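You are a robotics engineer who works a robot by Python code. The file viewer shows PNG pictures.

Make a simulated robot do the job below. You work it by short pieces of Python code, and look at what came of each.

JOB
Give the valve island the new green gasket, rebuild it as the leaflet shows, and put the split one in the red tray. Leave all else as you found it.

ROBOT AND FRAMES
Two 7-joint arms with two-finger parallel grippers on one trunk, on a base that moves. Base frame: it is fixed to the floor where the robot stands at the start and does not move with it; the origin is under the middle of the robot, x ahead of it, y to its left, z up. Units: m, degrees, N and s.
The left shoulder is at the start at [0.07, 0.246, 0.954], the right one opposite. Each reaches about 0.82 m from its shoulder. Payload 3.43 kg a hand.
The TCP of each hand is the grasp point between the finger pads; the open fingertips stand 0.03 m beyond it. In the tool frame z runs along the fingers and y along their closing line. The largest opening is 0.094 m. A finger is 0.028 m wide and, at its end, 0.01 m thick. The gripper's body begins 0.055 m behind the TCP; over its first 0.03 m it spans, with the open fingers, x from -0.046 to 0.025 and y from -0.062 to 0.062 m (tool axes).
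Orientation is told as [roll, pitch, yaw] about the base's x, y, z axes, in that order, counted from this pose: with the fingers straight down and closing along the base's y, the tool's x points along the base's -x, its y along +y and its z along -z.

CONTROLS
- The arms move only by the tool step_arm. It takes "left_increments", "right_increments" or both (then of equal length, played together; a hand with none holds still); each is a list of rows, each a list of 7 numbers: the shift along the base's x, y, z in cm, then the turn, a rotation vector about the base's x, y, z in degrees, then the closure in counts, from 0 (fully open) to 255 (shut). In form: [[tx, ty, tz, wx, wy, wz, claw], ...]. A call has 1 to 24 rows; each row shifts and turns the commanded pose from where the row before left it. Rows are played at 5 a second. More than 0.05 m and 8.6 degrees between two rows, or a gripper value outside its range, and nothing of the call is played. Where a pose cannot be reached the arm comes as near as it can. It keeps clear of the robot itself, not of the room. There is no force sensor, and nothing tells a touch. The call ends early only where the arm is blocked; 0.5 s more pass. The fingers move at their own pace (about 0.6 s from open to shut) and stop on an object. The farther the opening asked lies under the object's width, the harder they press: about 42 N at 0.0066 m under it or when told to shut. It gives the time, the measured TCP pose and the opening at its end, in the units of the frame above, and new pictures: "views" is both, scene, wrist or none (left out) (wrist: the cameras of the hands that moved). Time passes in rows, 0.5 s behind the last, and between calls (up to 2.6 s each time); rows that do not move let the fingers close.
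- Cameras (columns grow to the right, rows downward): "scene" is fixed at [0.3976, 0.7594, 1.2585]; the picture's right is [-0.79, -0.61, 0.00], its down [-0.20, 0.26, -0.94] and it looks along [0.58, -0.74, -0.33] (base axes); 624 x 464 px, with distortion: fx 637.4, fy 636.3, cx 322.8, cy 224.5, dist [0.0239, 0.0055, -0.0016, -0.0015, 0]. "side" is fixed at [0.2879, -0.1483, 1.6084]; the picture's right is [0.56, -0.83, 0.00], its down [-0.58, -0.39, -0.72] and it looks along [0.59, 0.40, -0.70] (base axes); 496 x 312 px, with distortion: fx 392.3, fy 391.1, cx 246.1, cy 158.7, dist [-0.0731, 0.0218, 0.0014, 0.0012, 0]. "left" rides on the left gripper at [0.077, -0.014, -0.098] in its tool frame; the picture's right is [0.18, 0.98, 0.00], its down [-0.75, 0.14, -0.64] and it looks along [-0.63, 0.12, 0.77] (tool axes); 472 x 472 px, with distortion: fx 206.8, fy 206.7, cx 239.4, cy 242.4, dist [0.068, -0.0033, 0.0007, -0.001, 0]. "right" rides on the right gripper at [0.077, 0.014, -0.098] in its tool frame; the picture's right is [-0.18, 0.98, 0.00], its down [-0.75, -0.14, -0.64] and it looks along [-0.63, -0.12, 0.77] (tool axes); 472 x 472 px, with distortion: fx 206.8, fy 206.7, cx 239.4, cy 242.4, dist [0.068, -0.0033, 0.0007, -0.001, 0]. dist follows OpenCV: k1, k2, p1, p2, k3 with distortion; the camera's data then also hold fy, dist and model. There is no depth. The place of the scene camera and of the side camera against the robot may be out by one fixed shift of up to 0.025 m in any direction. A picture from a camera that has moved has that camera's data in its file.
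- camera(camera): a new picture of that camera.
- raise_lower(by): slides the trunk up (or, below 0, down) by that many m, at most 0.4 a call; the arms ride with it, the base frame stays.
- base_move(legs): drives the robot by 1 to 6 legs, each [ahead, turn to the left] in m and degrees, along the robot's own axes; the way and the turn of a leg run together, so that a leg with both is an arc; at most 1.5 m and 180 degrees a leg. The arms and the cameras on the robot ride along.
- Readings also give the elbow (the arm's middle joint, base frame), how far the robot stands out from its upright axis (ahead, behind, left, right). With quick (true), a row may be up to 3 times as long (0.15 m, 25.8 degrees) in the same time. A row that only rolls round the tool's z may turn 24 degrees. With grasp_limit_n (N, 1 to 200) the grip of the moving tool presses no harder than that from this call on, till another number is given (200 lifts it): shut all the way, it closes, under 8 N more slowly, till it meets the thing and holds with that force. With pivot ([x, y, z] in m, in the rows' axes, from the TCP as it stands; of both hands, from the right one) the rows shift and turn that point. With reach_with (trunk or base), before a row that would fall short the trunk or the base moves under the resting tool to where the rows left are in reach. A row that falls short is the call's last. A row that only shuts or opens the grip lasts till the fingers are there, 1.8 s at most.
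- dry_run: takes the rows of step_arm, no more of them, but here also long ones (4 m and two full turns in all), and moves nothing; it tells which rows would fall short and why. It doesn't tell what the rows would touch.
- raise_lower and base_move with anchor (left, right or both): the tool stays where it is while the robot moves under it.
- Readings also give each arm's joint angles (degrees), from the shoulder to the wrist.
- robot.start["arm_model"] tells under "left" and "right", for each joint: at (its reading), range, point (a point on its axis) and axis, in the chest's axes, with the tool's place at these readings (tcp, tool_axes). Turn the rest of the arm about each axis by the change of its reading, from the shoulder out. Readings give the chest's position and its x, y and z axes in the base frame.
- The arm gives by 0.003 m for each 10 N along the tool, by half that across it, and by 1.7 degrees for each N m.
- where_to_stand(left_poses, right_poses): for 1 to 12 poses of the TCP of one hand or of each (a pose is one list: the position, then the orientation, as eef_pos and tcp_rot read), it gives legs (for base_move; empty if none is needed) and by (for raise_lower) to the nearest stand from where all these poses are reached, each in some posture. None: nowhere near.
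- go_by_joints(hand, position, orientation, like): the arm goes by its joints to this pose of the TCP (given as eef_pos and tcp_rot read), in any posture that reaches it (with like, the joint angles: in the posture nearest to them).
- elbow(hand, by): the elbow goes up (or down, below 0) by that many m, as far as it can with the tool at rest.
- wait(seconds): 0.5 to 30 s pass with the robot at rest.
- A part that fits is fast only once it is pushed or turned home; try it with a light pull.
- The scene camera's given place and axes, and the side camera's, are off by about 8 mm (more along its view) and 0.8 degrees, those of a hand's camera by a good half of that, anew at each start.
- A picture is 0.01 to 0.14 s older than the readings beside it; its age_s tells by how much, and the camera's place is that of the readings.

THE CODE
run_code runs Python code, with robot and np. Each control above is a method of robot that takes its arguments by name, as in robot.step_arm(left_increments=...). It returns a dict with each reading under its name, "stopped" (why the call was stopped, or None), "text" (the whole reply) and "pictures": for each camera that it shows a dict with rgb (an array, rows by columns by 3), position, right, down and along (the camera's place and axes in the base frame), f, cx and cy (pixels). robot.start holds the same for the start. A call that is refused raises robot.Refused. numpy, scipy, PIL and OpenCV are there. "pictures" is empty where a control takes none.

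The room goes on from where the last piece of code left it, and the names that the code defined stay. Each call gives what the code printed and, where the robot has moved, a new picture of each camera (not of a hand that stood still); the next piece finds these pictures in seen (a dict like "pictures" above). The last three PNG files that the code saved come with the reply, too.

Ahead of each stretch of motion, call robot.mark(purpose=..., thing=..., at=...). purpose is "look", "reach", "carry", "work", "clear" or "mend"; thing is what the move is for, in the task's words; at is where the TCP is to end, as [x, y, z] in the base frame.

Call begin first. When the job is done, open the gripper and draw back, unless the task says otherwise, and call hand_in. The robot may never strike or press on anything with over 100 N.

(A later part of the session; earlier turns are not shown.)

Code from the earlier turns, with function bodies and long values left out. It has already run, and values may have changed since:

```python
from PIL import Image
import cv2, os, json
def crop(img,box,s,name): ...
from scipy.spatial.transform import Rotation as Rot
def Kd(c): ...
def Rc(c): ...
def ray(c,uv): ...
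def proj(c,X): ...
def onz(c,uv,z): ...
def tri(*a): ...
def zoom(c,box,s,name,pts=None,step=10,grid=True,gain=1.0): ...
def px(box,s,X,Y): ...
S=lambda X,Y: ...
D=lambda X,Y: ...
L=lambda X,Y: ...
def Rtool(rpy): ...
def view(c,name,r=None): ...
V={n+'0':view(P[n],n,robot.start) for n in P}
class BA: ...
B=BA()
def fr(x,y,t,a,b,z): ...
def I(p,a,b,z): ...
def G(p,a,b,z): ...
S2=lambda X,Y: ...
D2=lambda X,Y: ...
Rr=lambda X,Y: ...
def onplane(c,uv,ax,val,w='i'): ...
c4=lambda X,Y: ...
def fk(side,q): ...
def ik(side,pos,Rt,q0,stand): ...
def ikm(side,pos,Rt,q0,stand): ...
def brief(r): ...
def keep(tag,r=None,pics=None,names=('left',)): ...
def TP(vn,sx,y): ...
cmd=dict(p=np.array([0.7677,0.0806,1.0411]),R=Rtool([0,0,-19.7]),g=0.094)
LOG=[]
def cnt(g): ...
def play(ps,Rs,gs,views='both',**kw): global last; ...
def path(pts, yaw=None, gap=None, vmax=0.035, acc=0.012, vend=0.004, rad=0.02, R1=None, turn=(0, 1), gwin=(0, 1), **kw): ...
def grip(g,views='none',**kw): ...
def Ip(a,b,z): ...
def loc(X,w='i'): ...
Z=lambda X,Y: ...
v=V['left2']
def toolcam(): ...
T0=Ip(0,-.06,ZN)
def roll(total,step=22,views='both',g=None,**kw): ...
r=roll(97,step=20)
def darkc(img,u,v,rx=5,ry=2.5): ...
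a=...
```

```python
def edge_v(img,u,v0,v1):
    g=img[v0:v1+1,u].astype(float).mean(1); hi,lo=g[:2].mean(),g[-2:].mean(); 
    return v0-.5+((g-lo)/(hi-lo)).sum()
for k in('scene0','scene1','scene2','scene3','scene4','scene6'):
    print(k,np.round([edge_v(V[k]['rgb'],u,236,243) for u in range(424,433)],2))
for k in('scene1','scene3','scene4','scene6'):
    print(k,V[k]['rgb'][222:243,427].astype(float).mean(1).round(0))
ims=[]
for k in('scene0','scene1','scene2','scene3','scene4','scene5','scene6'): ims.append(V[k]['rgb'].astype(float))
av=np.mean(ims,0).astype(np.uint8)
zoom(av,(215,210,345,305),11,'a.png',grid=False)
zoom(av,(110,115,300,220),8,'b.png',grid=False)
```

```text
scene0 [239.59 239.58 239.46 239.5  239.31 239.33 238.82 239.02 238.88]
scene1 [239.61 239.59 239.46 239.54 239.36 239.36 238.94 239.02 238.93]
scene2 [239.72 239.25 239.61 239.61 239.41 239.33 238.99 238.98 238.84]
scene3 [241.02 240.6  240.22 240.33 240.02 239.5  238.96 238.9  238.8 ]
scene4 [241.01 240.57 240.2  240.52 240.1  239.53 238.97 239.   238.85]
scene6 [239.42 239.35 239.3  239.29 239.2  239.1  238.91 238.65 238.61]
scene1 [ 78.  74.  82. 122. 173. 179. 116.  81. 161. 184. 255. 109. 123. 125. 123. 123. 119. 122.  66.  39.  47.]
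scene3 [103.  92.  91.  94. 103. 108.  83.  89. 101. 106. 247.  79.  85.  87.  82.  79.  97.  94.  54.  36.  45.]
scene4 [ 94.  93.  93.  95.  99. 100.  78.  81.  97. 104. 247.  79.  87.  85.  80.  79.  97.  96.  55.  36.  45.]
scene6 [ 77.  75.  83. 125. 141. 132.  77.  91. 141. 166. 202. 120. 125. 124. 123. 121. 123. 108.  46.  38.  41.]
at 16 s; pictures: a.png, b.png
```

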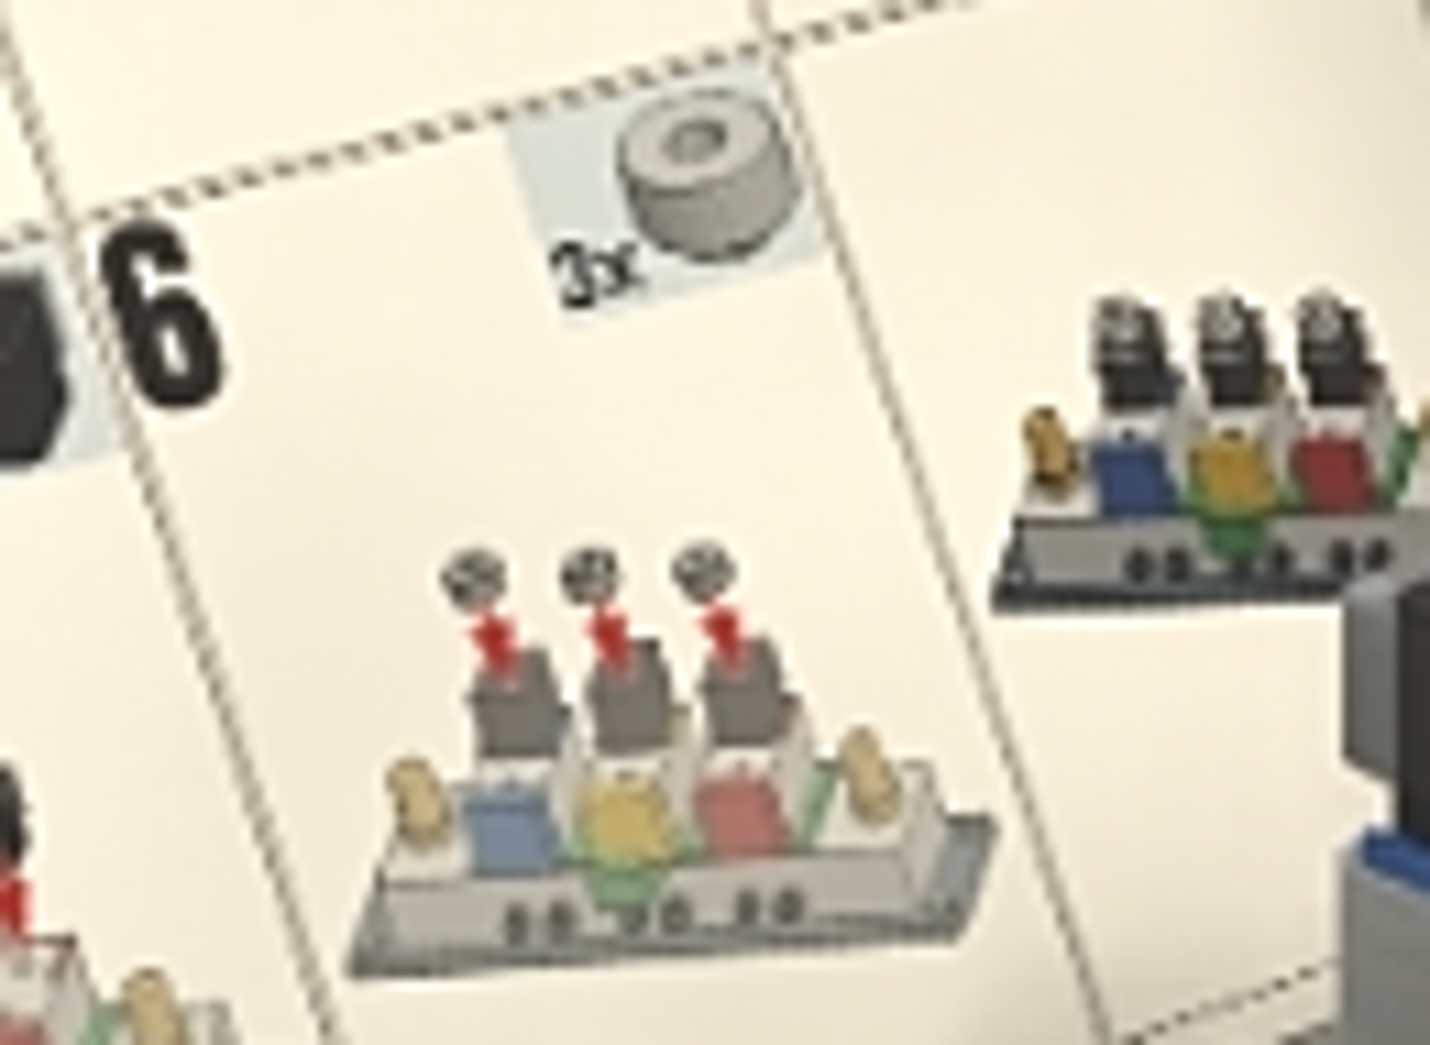

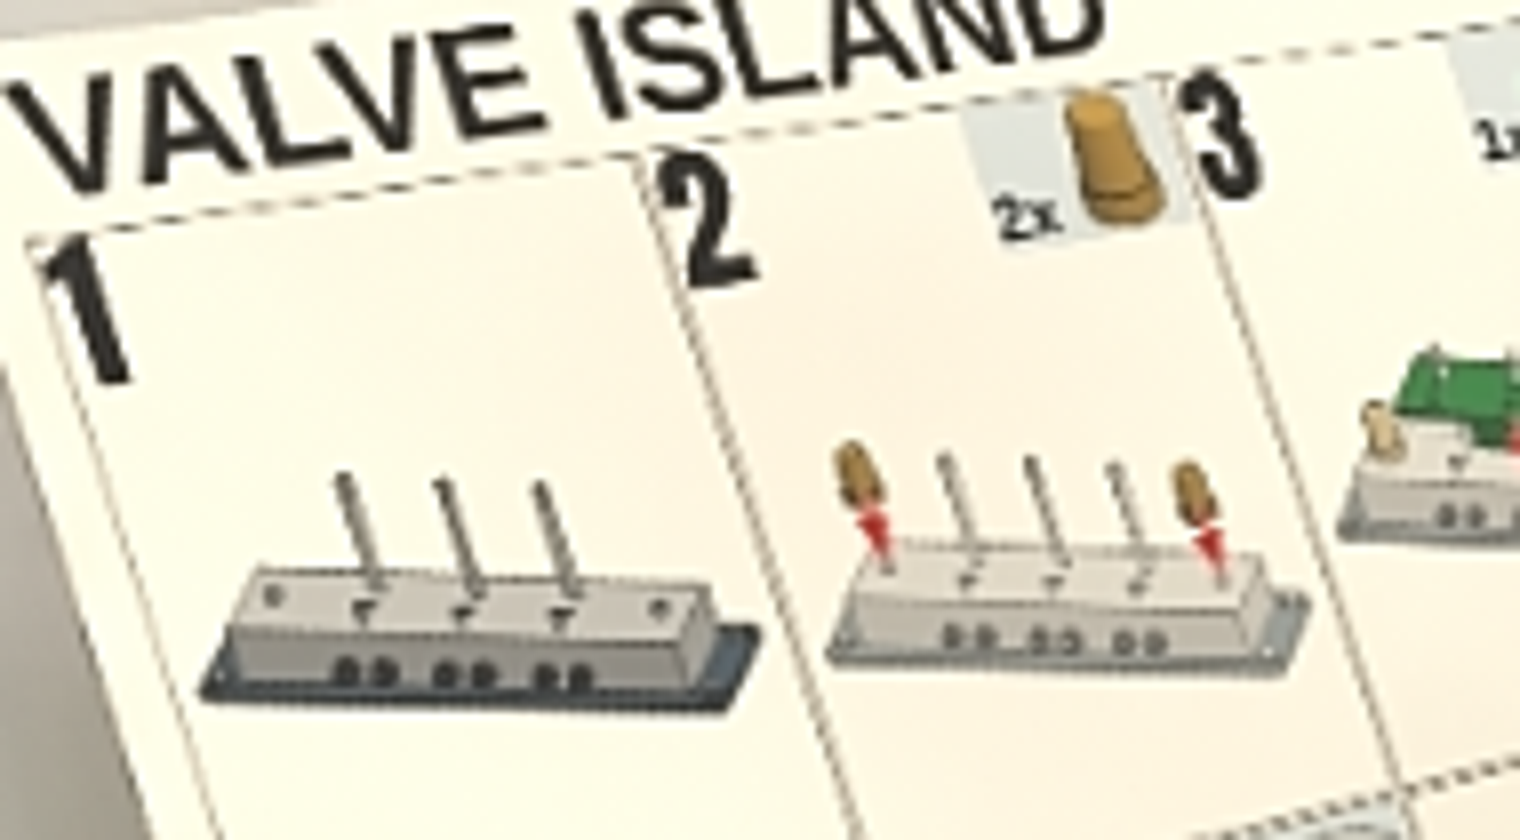

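```python
r=play([T0+[0,0,.0004]]*2,[cmd['R']]*2,[0,.034],views='none')
r=roll(-300,step=23.5,views='both'); brief(r)
keep('7',pics=r['pictures'],names=('left','scene'))
zoom(V['left7'],(150,110,390,290),5,'a.png'); zoom(V['scene7'],(385,170,475,280),10,'b.png')
```

```text
t 16.5 rows 2 cmd(loc) [  0.  -60.  992.9] err mm [-0.5 -1.2  1.4] rot [ 0.1 -0.1 -0.2] gap 0.0339 chest 1.214
t 19.6 rows 13 cmd(loc) [  0.  -60.  992.9] err mm [-0.5  0.2 -0.4] rot [-0.1  0.1 -0.2] gap 0.0339 camerr [ 0.2  1.8 -0.7] chest 1.214
t 19.6 stopped None L [0.7802, 0.0766, 0.9925] [0.1, -0.1, -159.5] gap 0.0339 q [131.5, 43.2, 28.9, 98.8, -42.1, -70.0, -89.0] chest [0.1915, -0.0326, 1.2138]
at 20 s; pictures: scene, left, side, a.png, b.png
```

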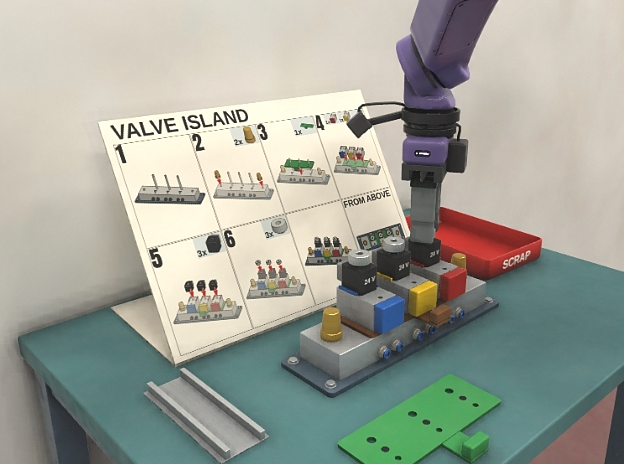

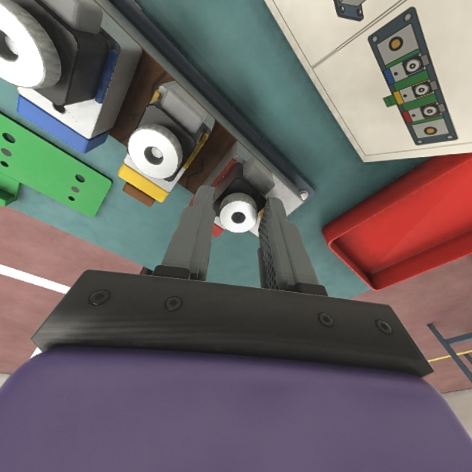

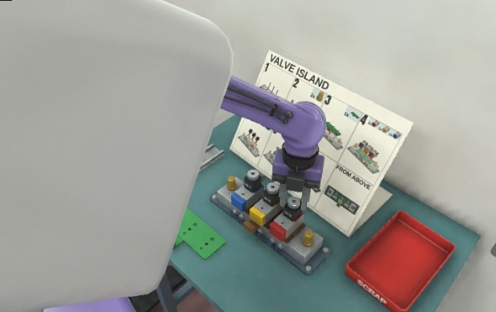

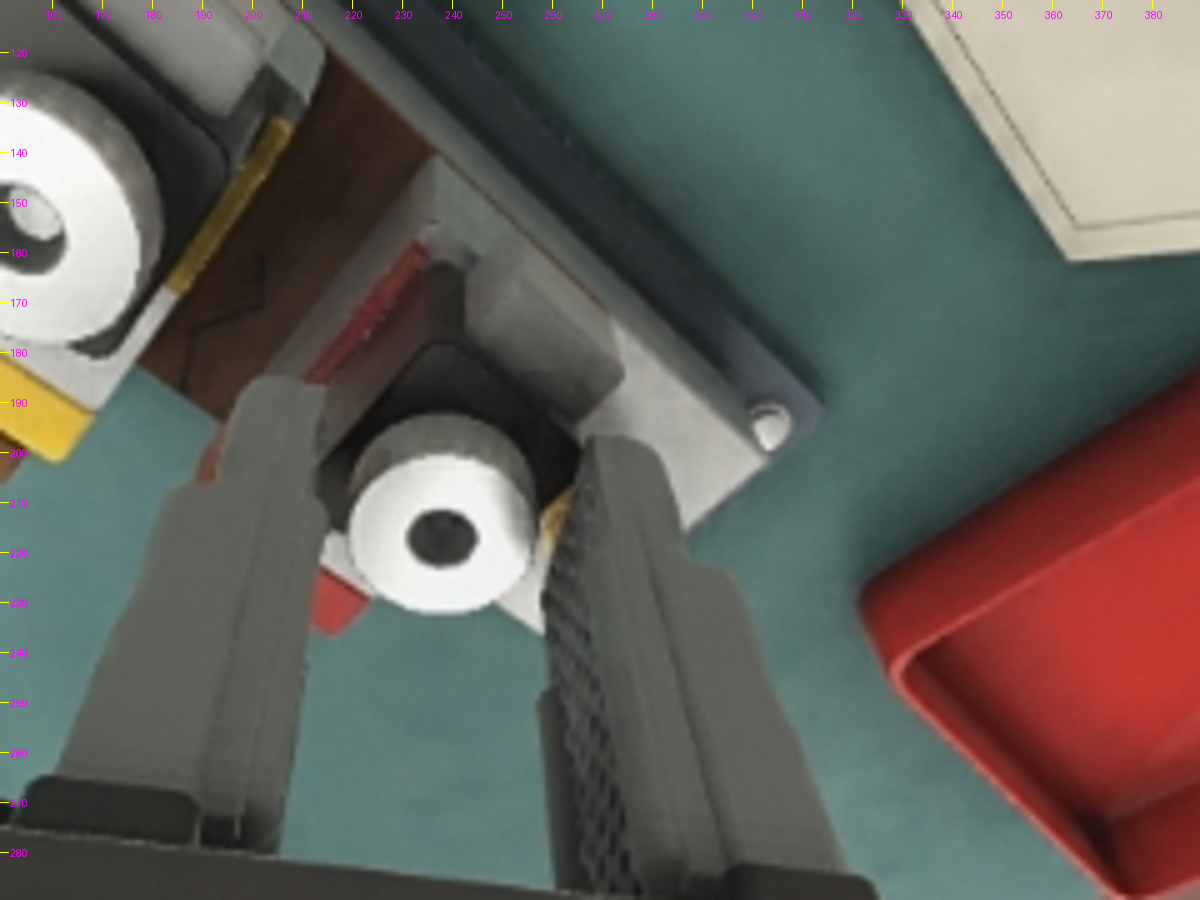

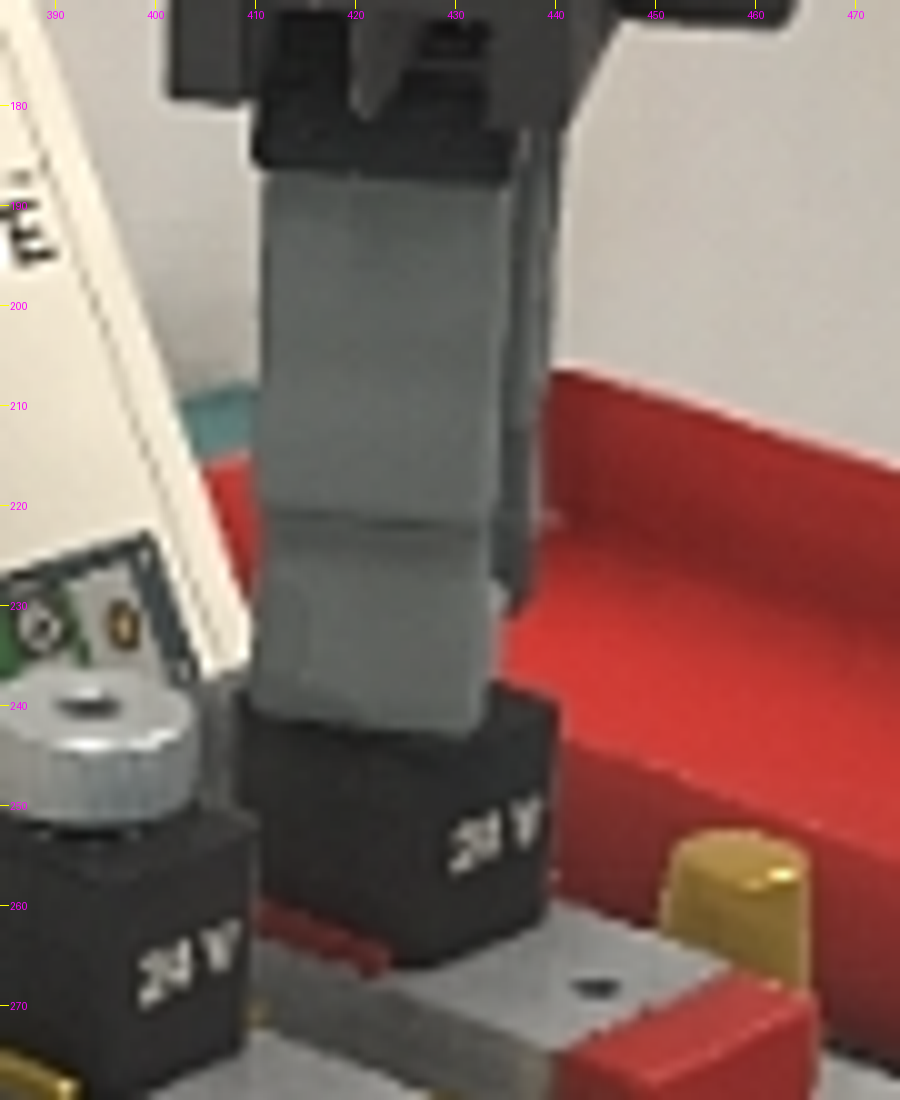

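```python
r=grip(0.0)
r=play([T0+[0,0,.0035]],[Rot.from_euler('z',8,degrees=True).as_matrix()@cmd['R']],[0],views='none')
ims=[];ims2=[]
for i,a in enumerate((82,120,90)):
    r=roll(a,step=23); keep('8%d'%i,pics=r['pictures'],names=('left','scene'))
    ims.append(cv2.resize(V['scene8%d'%i]['rgb'][205:255,400:450],None,fx=9,fy=9,interpolation=cv2.INTER_CUBIC))
    ims2.append(cv2.resize(V['left8%d'%i]['rgb'][186:236,212:262],None,fx=9,fy=9,interpolation=cv2.INTER_CUBIC))
    print(np.round([edge_v(V['scene8%d'%i]['rgb'],u,235,243) for u in range(420,433)],2))
brief(r)
Image.fromarray(np.vstack([np.hstack(ims),np.hstack(ims2)])).save('a.png')
```

```text
t 20.9 rows 1 cmd(loc) [  0.  -60.  992.9] err mm [-0.5  0.1 -0.6] rot [-0.1  0.1  0.2] gap 0.0251 chest 1.214
t 21.6 rows 1 cmd(loc) [  0. -60. 996.] err mm [-0.5  0.2 -3.6] rot [-0.2  0.2 -0. ] gap 0.0251 chest 1.214
t 23.0 rows 4 cmd(loc) [  0. -60. 996.] err mm [-0.7  0.2 -3.2] rot [-0.1  0.3  0.2] gap 0.0251 camerr [-1.   0.6 -3. ] chest 1.213
[238.91 239.18 239.25 239.24 239.39 239.16 239.31 239.11 238.81 238.85 238.76 239.99 239.64]
t 24.8 rows 6 cmd(loc) [  0. -60. 996.] err mm [-1.1  0.8  0.3] rot [-0.2  0.1  0.1] gap 0.0251 camerr [ 1.2  1.6 -2.3] chest 1.212
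[240.14 240.46 240.3  240.27 240.15 240.02 240.05 239.83 239.7  239.59 239.54 239.57 239.22]
t 26.2 rows 4 cmd(loc) [  0. -60. 996.] err mm [-0.8  0.9  0.7] rot [-0.3  0.1 -0.1] gap 0.0251 camerr [-0.1  1.1 -1.5] chest 1.212
[239.5  238.93 239.27 238.93 238.63 239.4  238.6  238.48 238.38 238.58 238.5  238.26 237.82]
t 26.2 stopped None L [0.7799, 0.0773, 0.9967] [0.3, 0.1, 140.6] gap 0.0251 q [136.6, -13.4, -19.3, 98.8, 47.1, -54.0, 144.9] chest [0.1926, -0.0316, 1.2123]
at 26 s; pictures: scene, left, side, a.png
```

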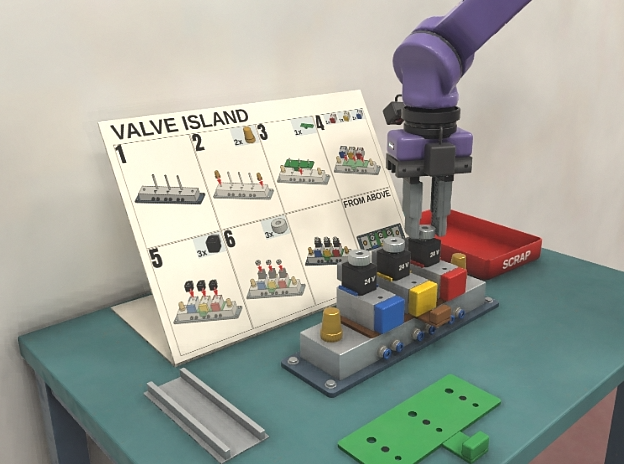

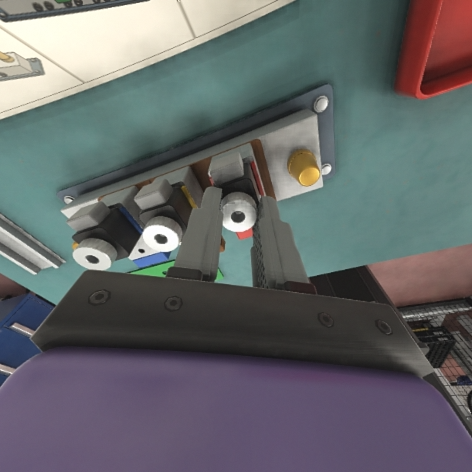

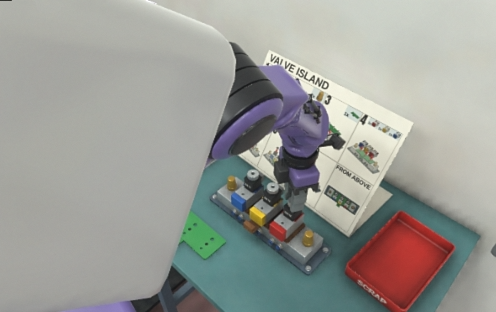

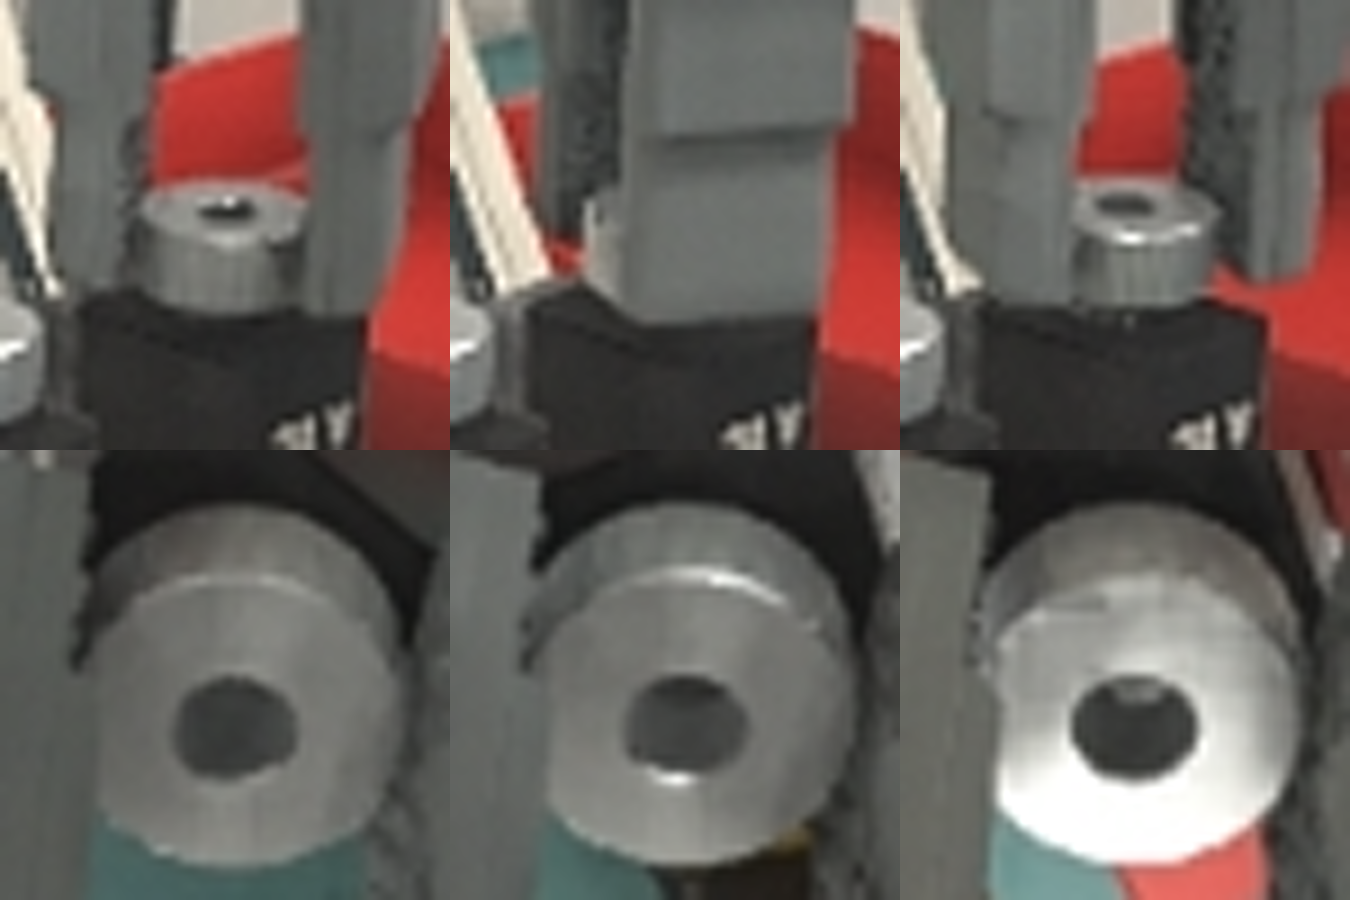

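```python
rr=robot.dry_run(left_increments=[[0,0,0,0,0,-22.5,160]]*16); print(rr['text'])
def rz(a): return Rot.from_euler('z',a,degrees=True).as_matrix()
def stroke_rows(P_,R_,z0,total,bias,g=0.0,first=8):
    # one row that takes up the bias, then pure rolls
    s=np.sign(total); n=int(np.ceil((abs(total)-first)/23.6)); p=np.array([P_[0],P_[1],z0+bias])
    an=[s*first]+[s*(first+(abs(total)-first)*(i+1)/n) for i in range(n)]
    return [p]*len(an),[rz(a)@R_ for a in an],[g]*len(an)
def rewind(P_,z,total,views='none'):
    p=np.array([P_[0],P_[1],z]); R=cmd['R']; n=int(np.ceil(abs(total)/23.6))
    return play([p,p]+[p]*n+[p],[R,R]+[rz(total*(i+1)/n)@R for i in range(n)]+[rz(total)@R],[0,.034]+[.034]*n+[.034],views=views)
def nutpic(tags,u=425,v=230,name='a.png'):
    a=[cv2.resize(V['scene'+t]['rgb'][v-25:v+25,u-25:u+25],None,fx=8,fy=8,interpolation=cv2.INTER_CUBIC) for t in tags]
    b=[cv2.resize(V['left'+t]['rgb'][186:236,212:262],None,fx=8,fy=8,interpolation=cv2.INTER_CUBIC) for t in tags]
    Image.fromarray(np.vstack([np.hstack(a),np.hstack(b)])).save(name)
c=B.cam(V['left7']); Z=lambda X,Y:px((150,110),5,X,Y)
zoom(V['left7'],(125,120,190,185),14,'b.png')
```

```text
every row is in reach
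at 26 s; pictures: scene, side, b.png
```

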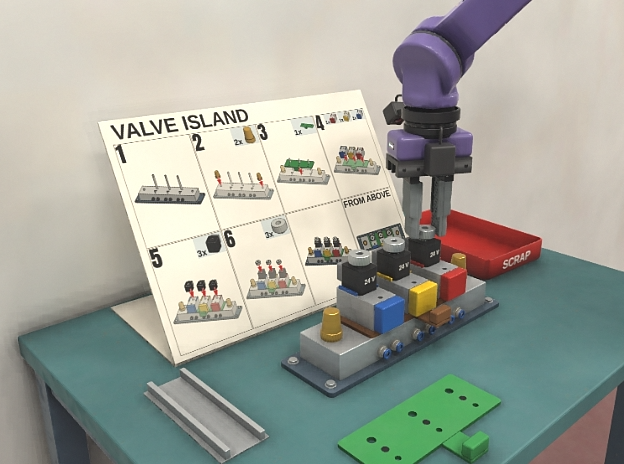

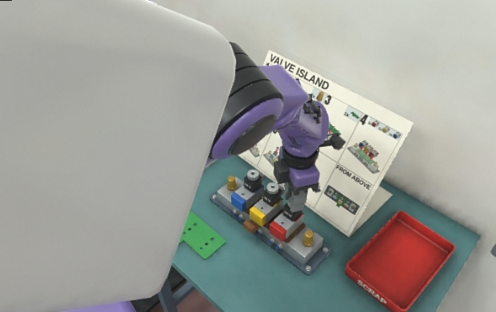

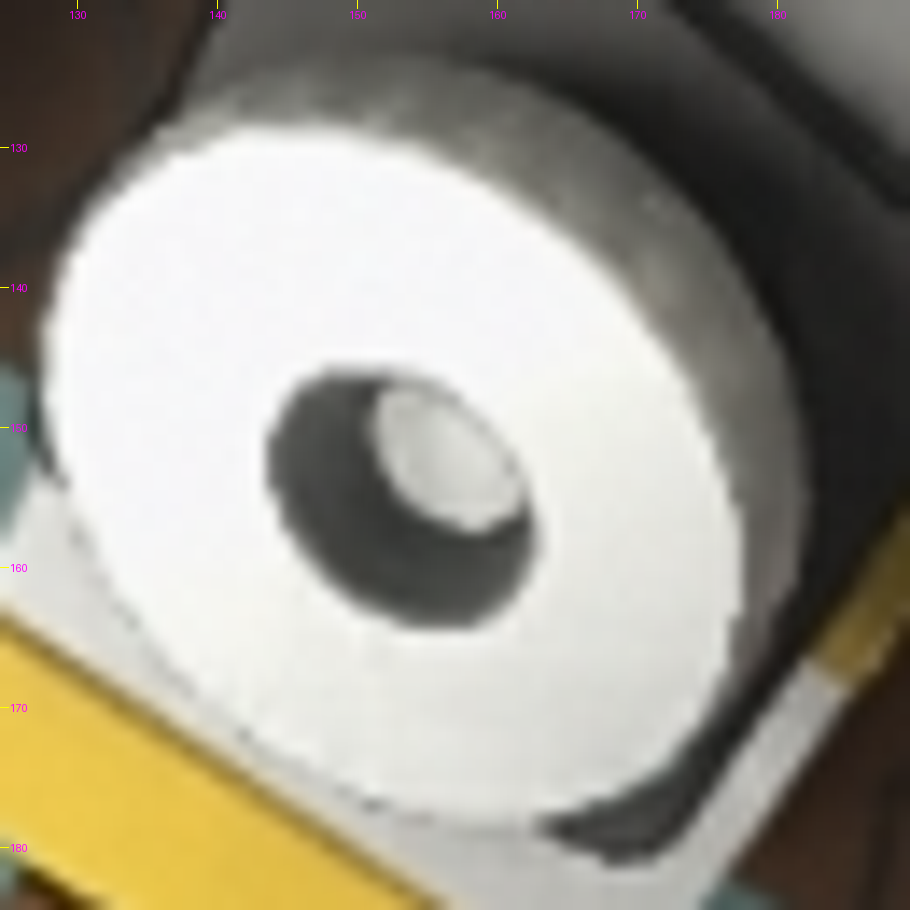

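```python
turns=450/360
def unscrew_stroke(T,total=360,tag=None):
    global turns
    z=T[2]+turns*.001
    rewind(T,z,-total); grip(0.0)
    r=play(*stroke_rows(T,cmd['R'],z,total,.0035)); turns+=total/360
    if tag: keep(tag,pics=r['pictures'],names=('left','scene'))
    return r
r=unscrew_stroke(T0,tag='9'); brief(r)
print(turns,np.round([edge_v(V['scene9']['rgb'],u,233,243) for u in range(420,433)],2)); nutpic(['6','82','9'])
```

```text
t 30.4 rows 19 cmd(loc) [  0.  -60.  993.8] err mm [-0.   0.8  0.3] rot [ 0.1  0.  -0. ] gap 0.0339 chest 1.215
t 31.7 rows 1 cmd(loc) [  0.  -60.  993.8] err mm [-1.8  0.5  1.6] rot [ 0.1  0.  -0. ] gap 0.0249 chest 1.215
t 35.5 rows 16 cmd(loc) [  0.  -60.  997.2] err mm [-1.   0.7 -1.1] rot [-0.1  0.2 -0. ] gap 0.0249 camerr [ 0.7  2.  -1.1] chest 1.215
t 35.5 stopped None L [0.7797, 0.0771, 0.9961] [0.2, -0.1, 140.7] gap 0.0249 q [136.6, -13.5, -19.4, 98.8, 47.0, -54.0, 145.1] chest [0.1907, -0.0325, 1.2147]
2.25 [240.   238.86 239.32 238.13 238.55 238.36 238.42 238.55 237.72 237.9  237.5  237.48 237.11]
at 36 s; pictures: scene, side, a.png
```

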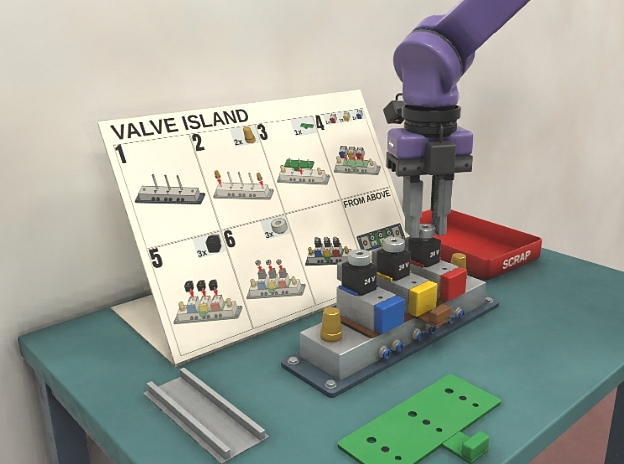

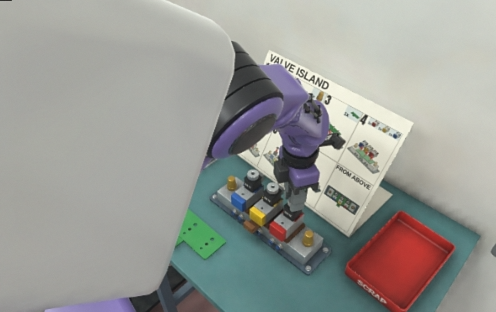

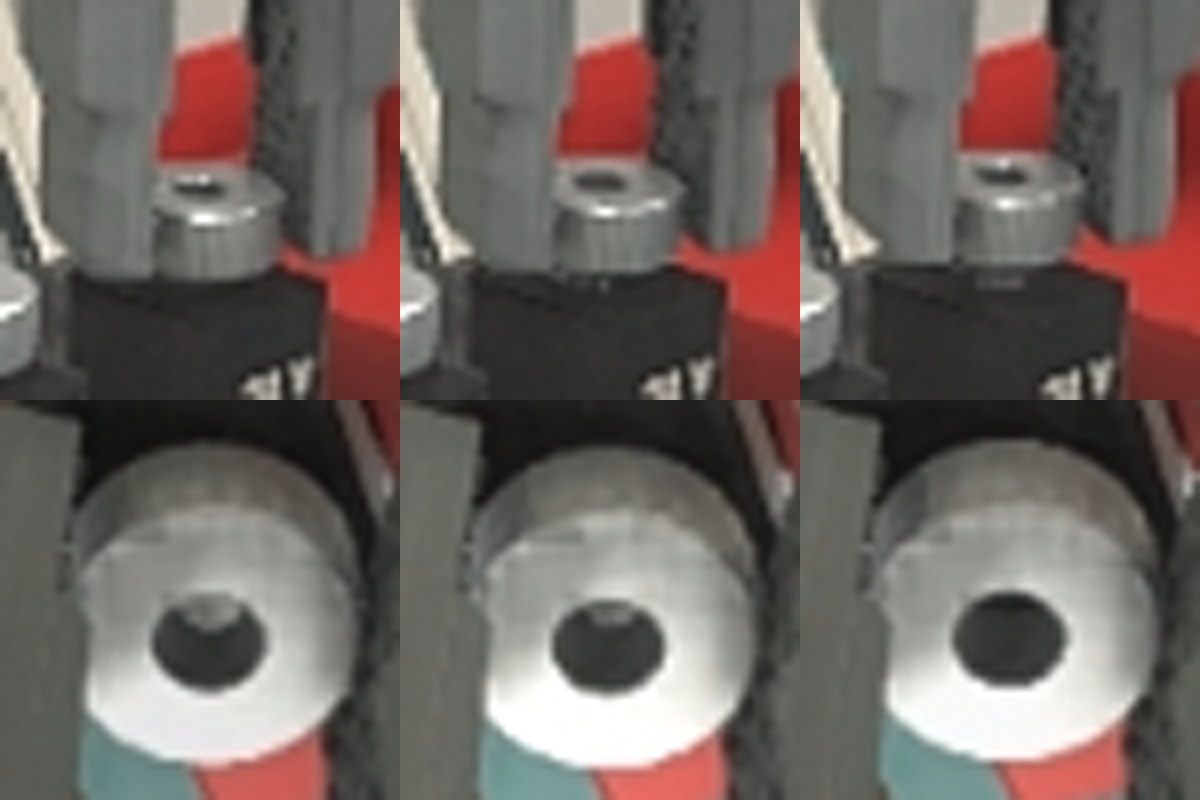

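```python
r=unscrew_stroke(T0,tag='10'); brief(r)
print(turns,np.round([edge_v(V['scene10']['rgb'],u,232,240) for u in range(420,433)],2)); nutpic(['82','9','10'])
```

```text
t 39.7 rows 19 cmd(loc) [  0.  -60.  994.8] err mm [-0.6  1.4  0.3] rot [0.3 0.1 0.2] gap 0.0341 chest 1.212
t 41.4 rows 1 cmd(loc) [  0.  -60.  994.8] err mm [-0.7  1.1  0.1] rot [0.3 0.2 0.2] gap 0.0249 chest 1.212
t 45.2 rows 16 cmd(loc) [  0.  -60.  998.2] err mm [-0.3  0.9 -0.5] rot [-0.2  0.2  0.3] gap 0.0249 camerr [ 0.8  2.1 -3.2] chest 1.212
t 45.2 stopped None L [0.7804, 0.0773, 0.9977] [0.3, 0.0, 141.0] gap 0.0249 q [136.5, -14.1, -19.8, 98.8, 48.0, -54.5, 145.0] chest [0.1917, -0.0328, 1.2124]
3.25 [238.44 238.77 236.42 236.3  236.16 236.62 234.93 235.3  236.81 236.8  236.35 236.46 236.73]
at 45 s; pictures: scene, side, a.png
```

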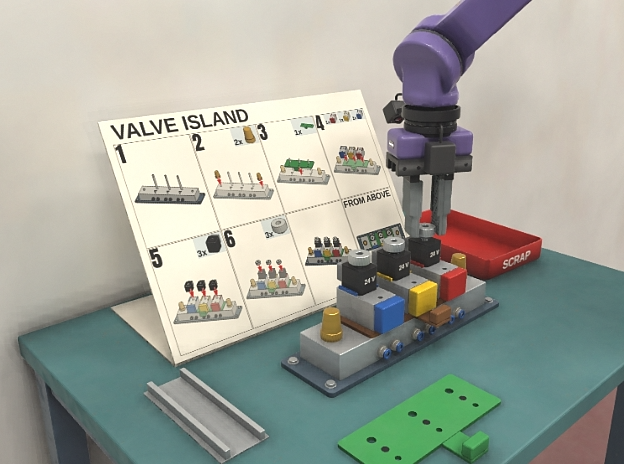

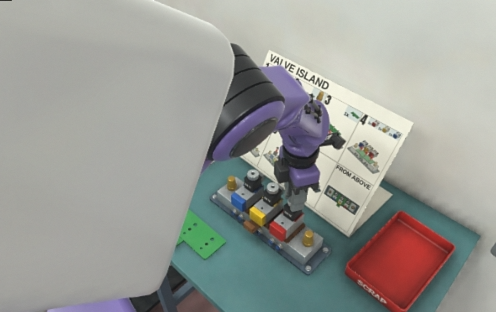

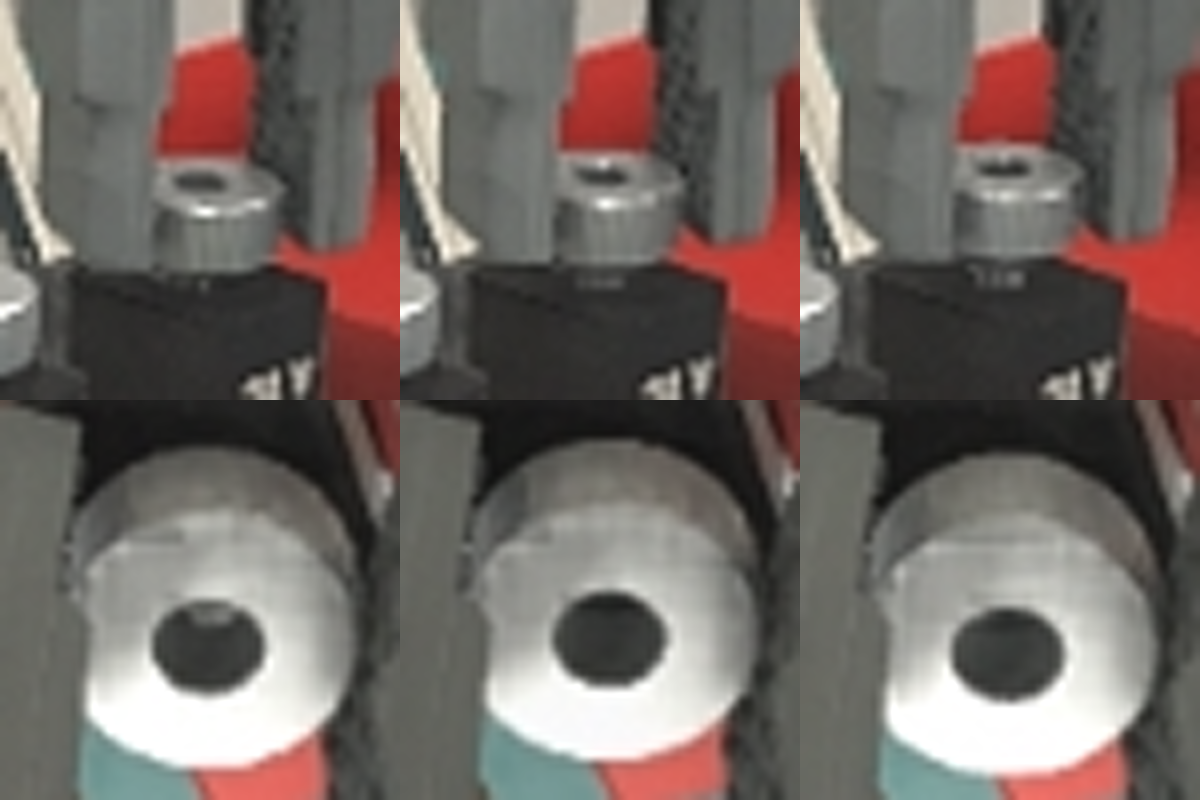

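```python
LEAD=.00125
z=T0[2]+turns*LEAD
rewind(T0,z,-360); grip(0.0)
r=play(*stroke_rows(T0,cmd['R'],z,180,.004)); keep('11',pics=r['pictures'],names=('left','scene'))
r=roll(180,step=23.6); keep('12',pics=r['pictures'],names=('left','scene')); turns+=1
nutpic(['10','11','12'])
```

```text
t 49.9 rows 19 cmd(loc) [  0.  -60.  996.6] err mm [-0.5  0.4  1.8] rot [-0.1 -0.2  0.2] gap 0.0338 chest 1.213
t 51.1 rows 1 cmd(loc) [  0.  -60.  996.6] err mm [-0.5  0.2  1.6] rot [-0.2 -0.1  0.3] gap 0.0250 chest 1.213
t 53.5 rows 9 cmd(loc) [   0.   -60.  1000.6] err mm [ 0.1  1.1 -1.6] rot [-0.3  0.3  0.4] gap 0.0250 camerr [-0.3  1.1 -3. ] chest 1.213
t 55.7 rows 8 cmd(loc) [   0.   -60.  1000.6] err mm [ 0.1 -0.1  0.5] rot [-0.2  0.   0.2] gap 0.0250 camerr [-0.5  1.9 -1. ] chest 1.214
at 56 s; pictures: scene, left, side, a.png
```

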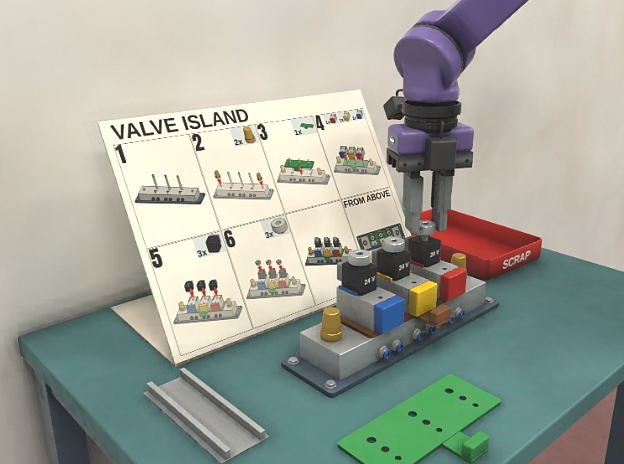

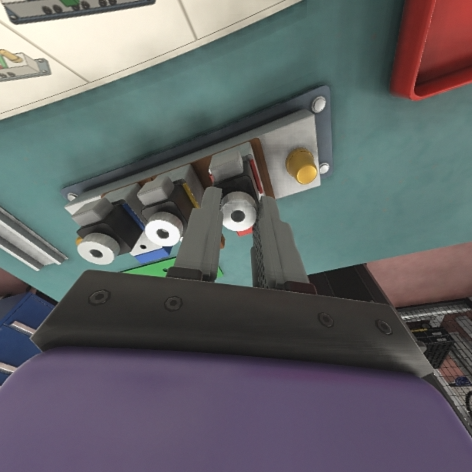

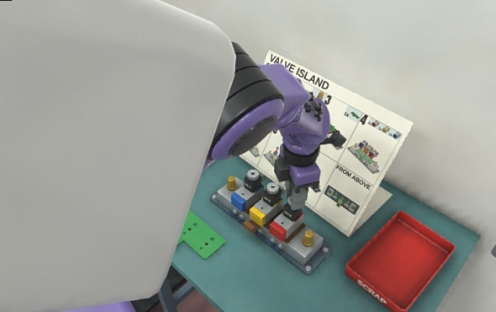

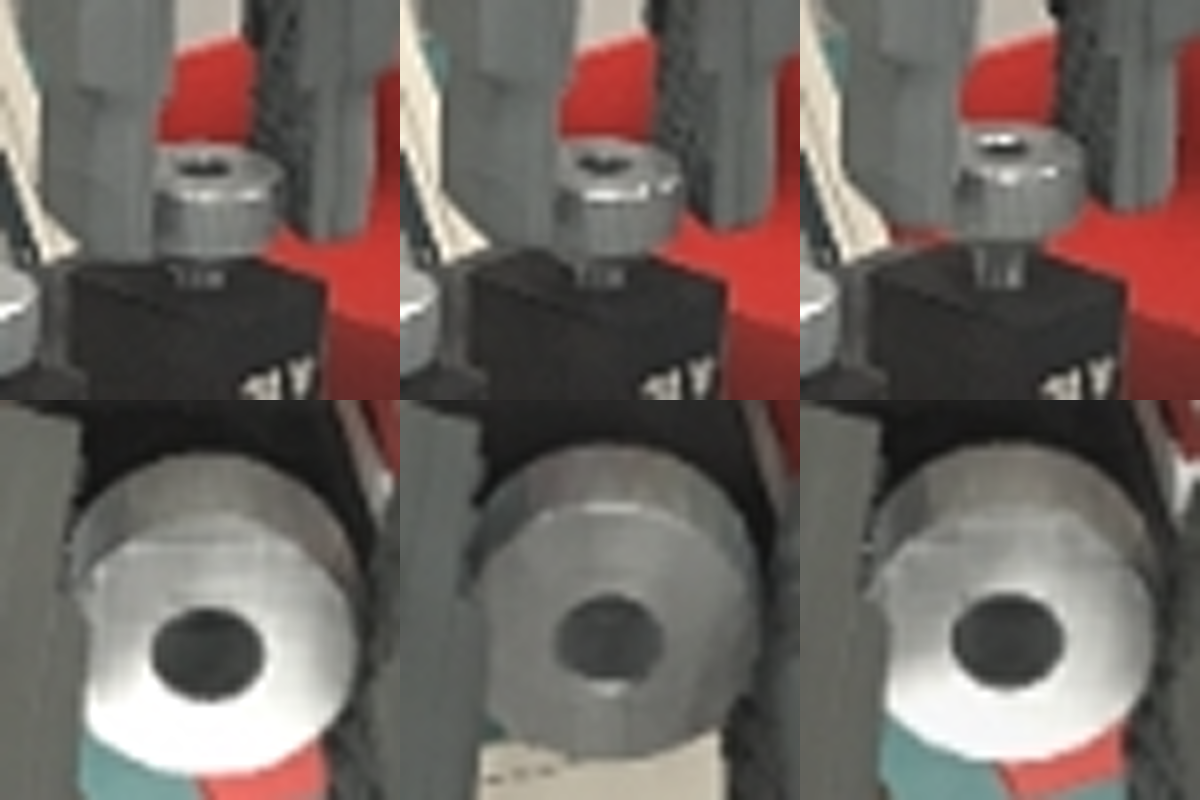

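```python
for c_,r_ in LOG[-12:]: print(r_['left_tcp_rot'][2],r_['left_joint angles'])
def mkpath(pts,dyaw=0,gap=None,vmax=.04,acc=.012,vend=.003,rad=.03,turn=(0,1),gat=0,wmax=8,start=None):
    st=start or cmd
    W=[st['p']]+[np.array(p,float) for p in pts]; Q=[W[0]]
    for i in range(1,len(W)-1):
        a,b=W[i-1]-W[i],W[i+1]-W[i]; la,lb=np.linalg.norm(a),np.linalg.norm(b); rr=rad[i-1] if np.ndim(rad) else rad
        ra,rb=(rr if np.ndim(rr) else (rr,rr))
        A=W[i]+a/la*min(ra,la*(.5 if i>1 else 1)); Cc=W[i]+b/lb*min(rb,lb*(.5 if i<len(W)-2 else 1))
        Q+=[(1-t)**2*A+2*t*(1-t)*W[i]+t*t*Cc for t in np.linspace(0,1,15)]
    Q=np.array(Q+[W[-1]]); s=np.r_[0,np.cumsum(np.linalg.norm(np.diff(Q,axis=0),axis=1)+1e-9)]; Ln=s[-1]
    x=np.linspace(0,Ln,600); v=np.minimum(vmax,np.minimum(np.sqrt((acc/2)**2+2*acc*x),np.sqrt(vend**2+2*acc*.5*(Ln-x))))
    t0,t1=turn[0]*Ln,turn[1]*Ln
    if abs(dyaw)>1:
        vt=(t1-t0)*wmax/abs(dyaw); dist=np.maximum(0,np.maximum(t0-x,x-t1)); v=np.minimum(v,np.sqrt(vt**2+2*acc*dist))
    T=np.r_[0,np.cumsum(np.diff(x)/((v[1:]+v[:-1])/2))]; n=max(1,int(np.ceil(T[-1]))); ss=np.interp(np.arange(1,n+1)/n*T[-1],T,x)
    ps=[np.array([np.interp(u,s,Q[:,k]) for k in range(3)]) for u in ss]
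    Rs=[rz(dyaw*np.clip((u-t0)/(t1-t0),0,1))@st['R'] for u in ss]
    gs=[gap if (gap is not None and u/Ln>=gat) else st['g'] for u in ss]
    return ps,Rs,gs
def torows(ps,Rs,gs):
    rows=[];p0=cmd['p'];Rp=cmd['R']
    for p,R,g in zip(ps,Rs,gs):
        rows.append([*map(float,(p-p0)*100),*map(float,Rot.from_matrix(R@Rp.T).as_rotvec(degrees=True)),round(cnt(g))]); p0=p;Rp=R
    return rows
def go(pts,views='both',check=True,**k):
    ps,Rs,gs=mkpath(pts,**k); kw={}
    if k.get('wmax',8)>8.4: kw['quick']=True
    if check:
        t=robot.dry_run(left_increments=torows(ps,Rs,gs)[:24])['text']
        if 'every row is in reach' not in t: print(t); raise RuntimeError('reach')
    return play(ps,Rs,gs,views=views,**kw)
ZT=.8495
PN={'R':(-.10,-.26),'Y':(-.15,-.26),'B':(-.20,-.26)}
ZNP=.8828
a,b=PN['R']
robot.mark(purpose='carry',thing='nut of the red valve',at=Ip(a,b,ZNP).tolist())
r=go([Ip(0,-.06,1.035),Ip(a,b,1.0),Ip(a,b,ZNP)],dyaw=-150,turn=(.06,.8),wmax=16,rad=[(.02,.04),.07]); brief(r)
keep('13',pics=r['pictures'],names=('left','scene'))
zoom(V['left13'],(180,160,300,260),8,'a.png'); 
u,v=proj(B.cam(V['scene0']),Ip(a,b,.86))[0]; print(u,v); zoom(V['scene13'],(int(u)-40,int(v)-40,int(u)+40,int(v)+25),10,'b.png')
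zoom(V['scene13'],(400,215,460,270),12,'c.png')
```

```text
50.8 [140.2, 1.7, -7.4, 98.9, 18.1, -48.4, 72.3]
140.6 [136.6, -13.4, -19.3, 98.8, 47.1, -54.0, 144.9]
140.7 [124.3, 50.3, 40.5, 98.9, -48.5, -78.8, -142.2]
140.7 [124.4, 50.2, 40.5, 98.9, -48.4, -78.9, -142.3]
140.7 [136.6, -13.5, -19.4, 98.8, 47.0, -54.0, 145.1]
140.9 [125.7, 49.3, 39.0, 98.7, -47.4, -78.2, -142.5]
140.9 [125.6, 49.3, 39.0, 98.7, -47.3, -78.2, -142.6]
141.0 [136.5, -14.1, -19.8, 98.8, 48.0, -54.5, 145.0]
140.9 [125.8, 49.9, 39.4, 99.0, -47.5, -78.4, -142.4]
141.0 [125.8, 49.9, 39.4, 99.0, -47.5, -78.4, -142.5]
-38.9 [141.0, 19.7, 5.8, 99.1, -13.1, -52.4, 6.3]
140.9 [136.9, -14.0, -19.8, 98.8, 47.8, -54.8, 145.1]
Traceback (most recent call last):
  File "code27", line 38, in <module>
    r=go([Ip(0,-.06,1.035),Ip(a,b,1.0),Ip(a,b,ZNP)],dyaw=-150,turn=(.06,.8),wmax=16,rad=[(.02,.04),.07]); brief(r)
  File "code27", line 27, in go
    ps,Rs,gs=mkpath(pts,**k); kw={}
             ~~~~~~^^^^^^^^^
  File "code27", line 7, in mkpath
    a,b=W[i-1]-W[i],W[i+1]-W[i]; la,lb=np.linalg.norm(a),np.linalg.norm(b); rr=rad[i-1] if np.ndim(rad) else rad
                                                                                           ~~~~~~~^^^^^
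ValueError: setting an array element with a sequence. The requested array has an inhomogeneous shape after 1 dimensions. The detected shape was (2,) + inhomogeneous part.
at 56 s; pictures: none, as the robot has not moved
```

```python
def mkpath(pts,dyaw=0,gap=None,vmax=.04,acc=.012,vend=.003,rad=.03,turn=(0,1),gat=0,wmax=8,start=None):
    st=start or cmd
    W=[st['p']]+[np.array(p,float) for p in pts]; Q=[W[0]]
    for i in range(1,len(W)-1):
        a,b=W[i-1]-W[i],W[i+1]-W[i]; la,lb=np.linalg.norm(a),np.linalg.norm(b); rr=rad[i-1] if isinstance(rad,list) else rad
        ra,rb=(rr if isinstance(rr,tuple) else (rr,rr))
        A=W[i]+a/la*min(ra,la*(.5 if i>1 else 1)); Cc=W[i]+b/lb*min(rb,lb*(.5 if i<len(W)-2 else 1))
        Q+=[(1-t)**2*A+2*t*(1-t)*W[i]+t*t*Cc for t in np.linspace(0,1,15)]
    Q=np.array(Q+[W[-1]]); s=np.r_[0,np.cumsum(np.linalg.norm(np.diff(Q,axis=0),axis=1)+1e-9)]; Ln=s[-1]
    x=np.linspace(0,Ln,600); v=np.minimum(vmax,np.minimum(np.sqrt((acc/2)**2+2*acc*x),np.sqrt(vend**2+2*acc*.5*(Ln-x))))
    t0,t1=turn[0]*Ln,turn[1]*Ln
    if abs(dyaw)>1:
        vt=(t1-t0)*wmax/abs(dyaw); dist=np.maximum(0,np.maximum(t0-x,x-t1)); v=np.minimum(v,np.sqrt(vt**2+2*acc*dist))
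    T=np.r_[0,np.cumsum(np.diff(x)/((v[1:]+v[:-1])/2))]; n=max(1,int(np.ceil(T[-1]))); ss=np.interp(np.arange(1,n+1)/n*T[-1],T,x)
    ps=[np.array([np.interp(u,s,Q[:,k]) for k in range(3)]) for u in ss]
    Rs=[rz(dyaw*np.clip((u-t0)/(t1-t0),0,1))@st['R'] for u in ss]
    gs=[gap if (gap is not None and u/Ln>=gat) else st['g'] for u in ss]
    return ps,Rs,gs
a,b=PN['R']
r=go([Ip(0,-.06,1.035),Ip(a,b,1.0),Ip(a,b,ZNP)],dyaw=-150,turn=(.06,.8),wmax=16,rad=[(.02,.04),.07]); brief(r)
keep('13',pics=r['pictures'],names=('left','scene'))
zoom(V['left13'],(180,160,300,260),8,'a.png'); 
u,v=proj(B.cam(V['scene0']),Ip(a,b,.86))[0]; print(u,v); zoom(V['scene13'],(int(u)-40,int(v)-40,int(u)+40,int(v)+25),10,'b.png')
zoom(V['scene13'],(400,215,460,270),12,'c.png')
```

```text
t 59.4 rows 16 cmd(loc) [-100.  -260.   882.8] err mm [-0.3  1.   4.8] rot [-0.1 -0.2  0.1] gap 0.0250 camerr [-1.6  2.2  2.7] chest 1.214
t 59.4 stopped None L [0.6495, -0.1039, 0.8876] [-0.1, -0.2, -9.2] gap 0.025 q [128.4, -12.9, 17.1, 102.3, -5.8, -29.5, 50.5] chest [0.1905, -0.034, 1.2139]
565.1592353173534 285.693161898365
at 59 s; pictures: scene, left, side, a.png, b.png, c.png
```

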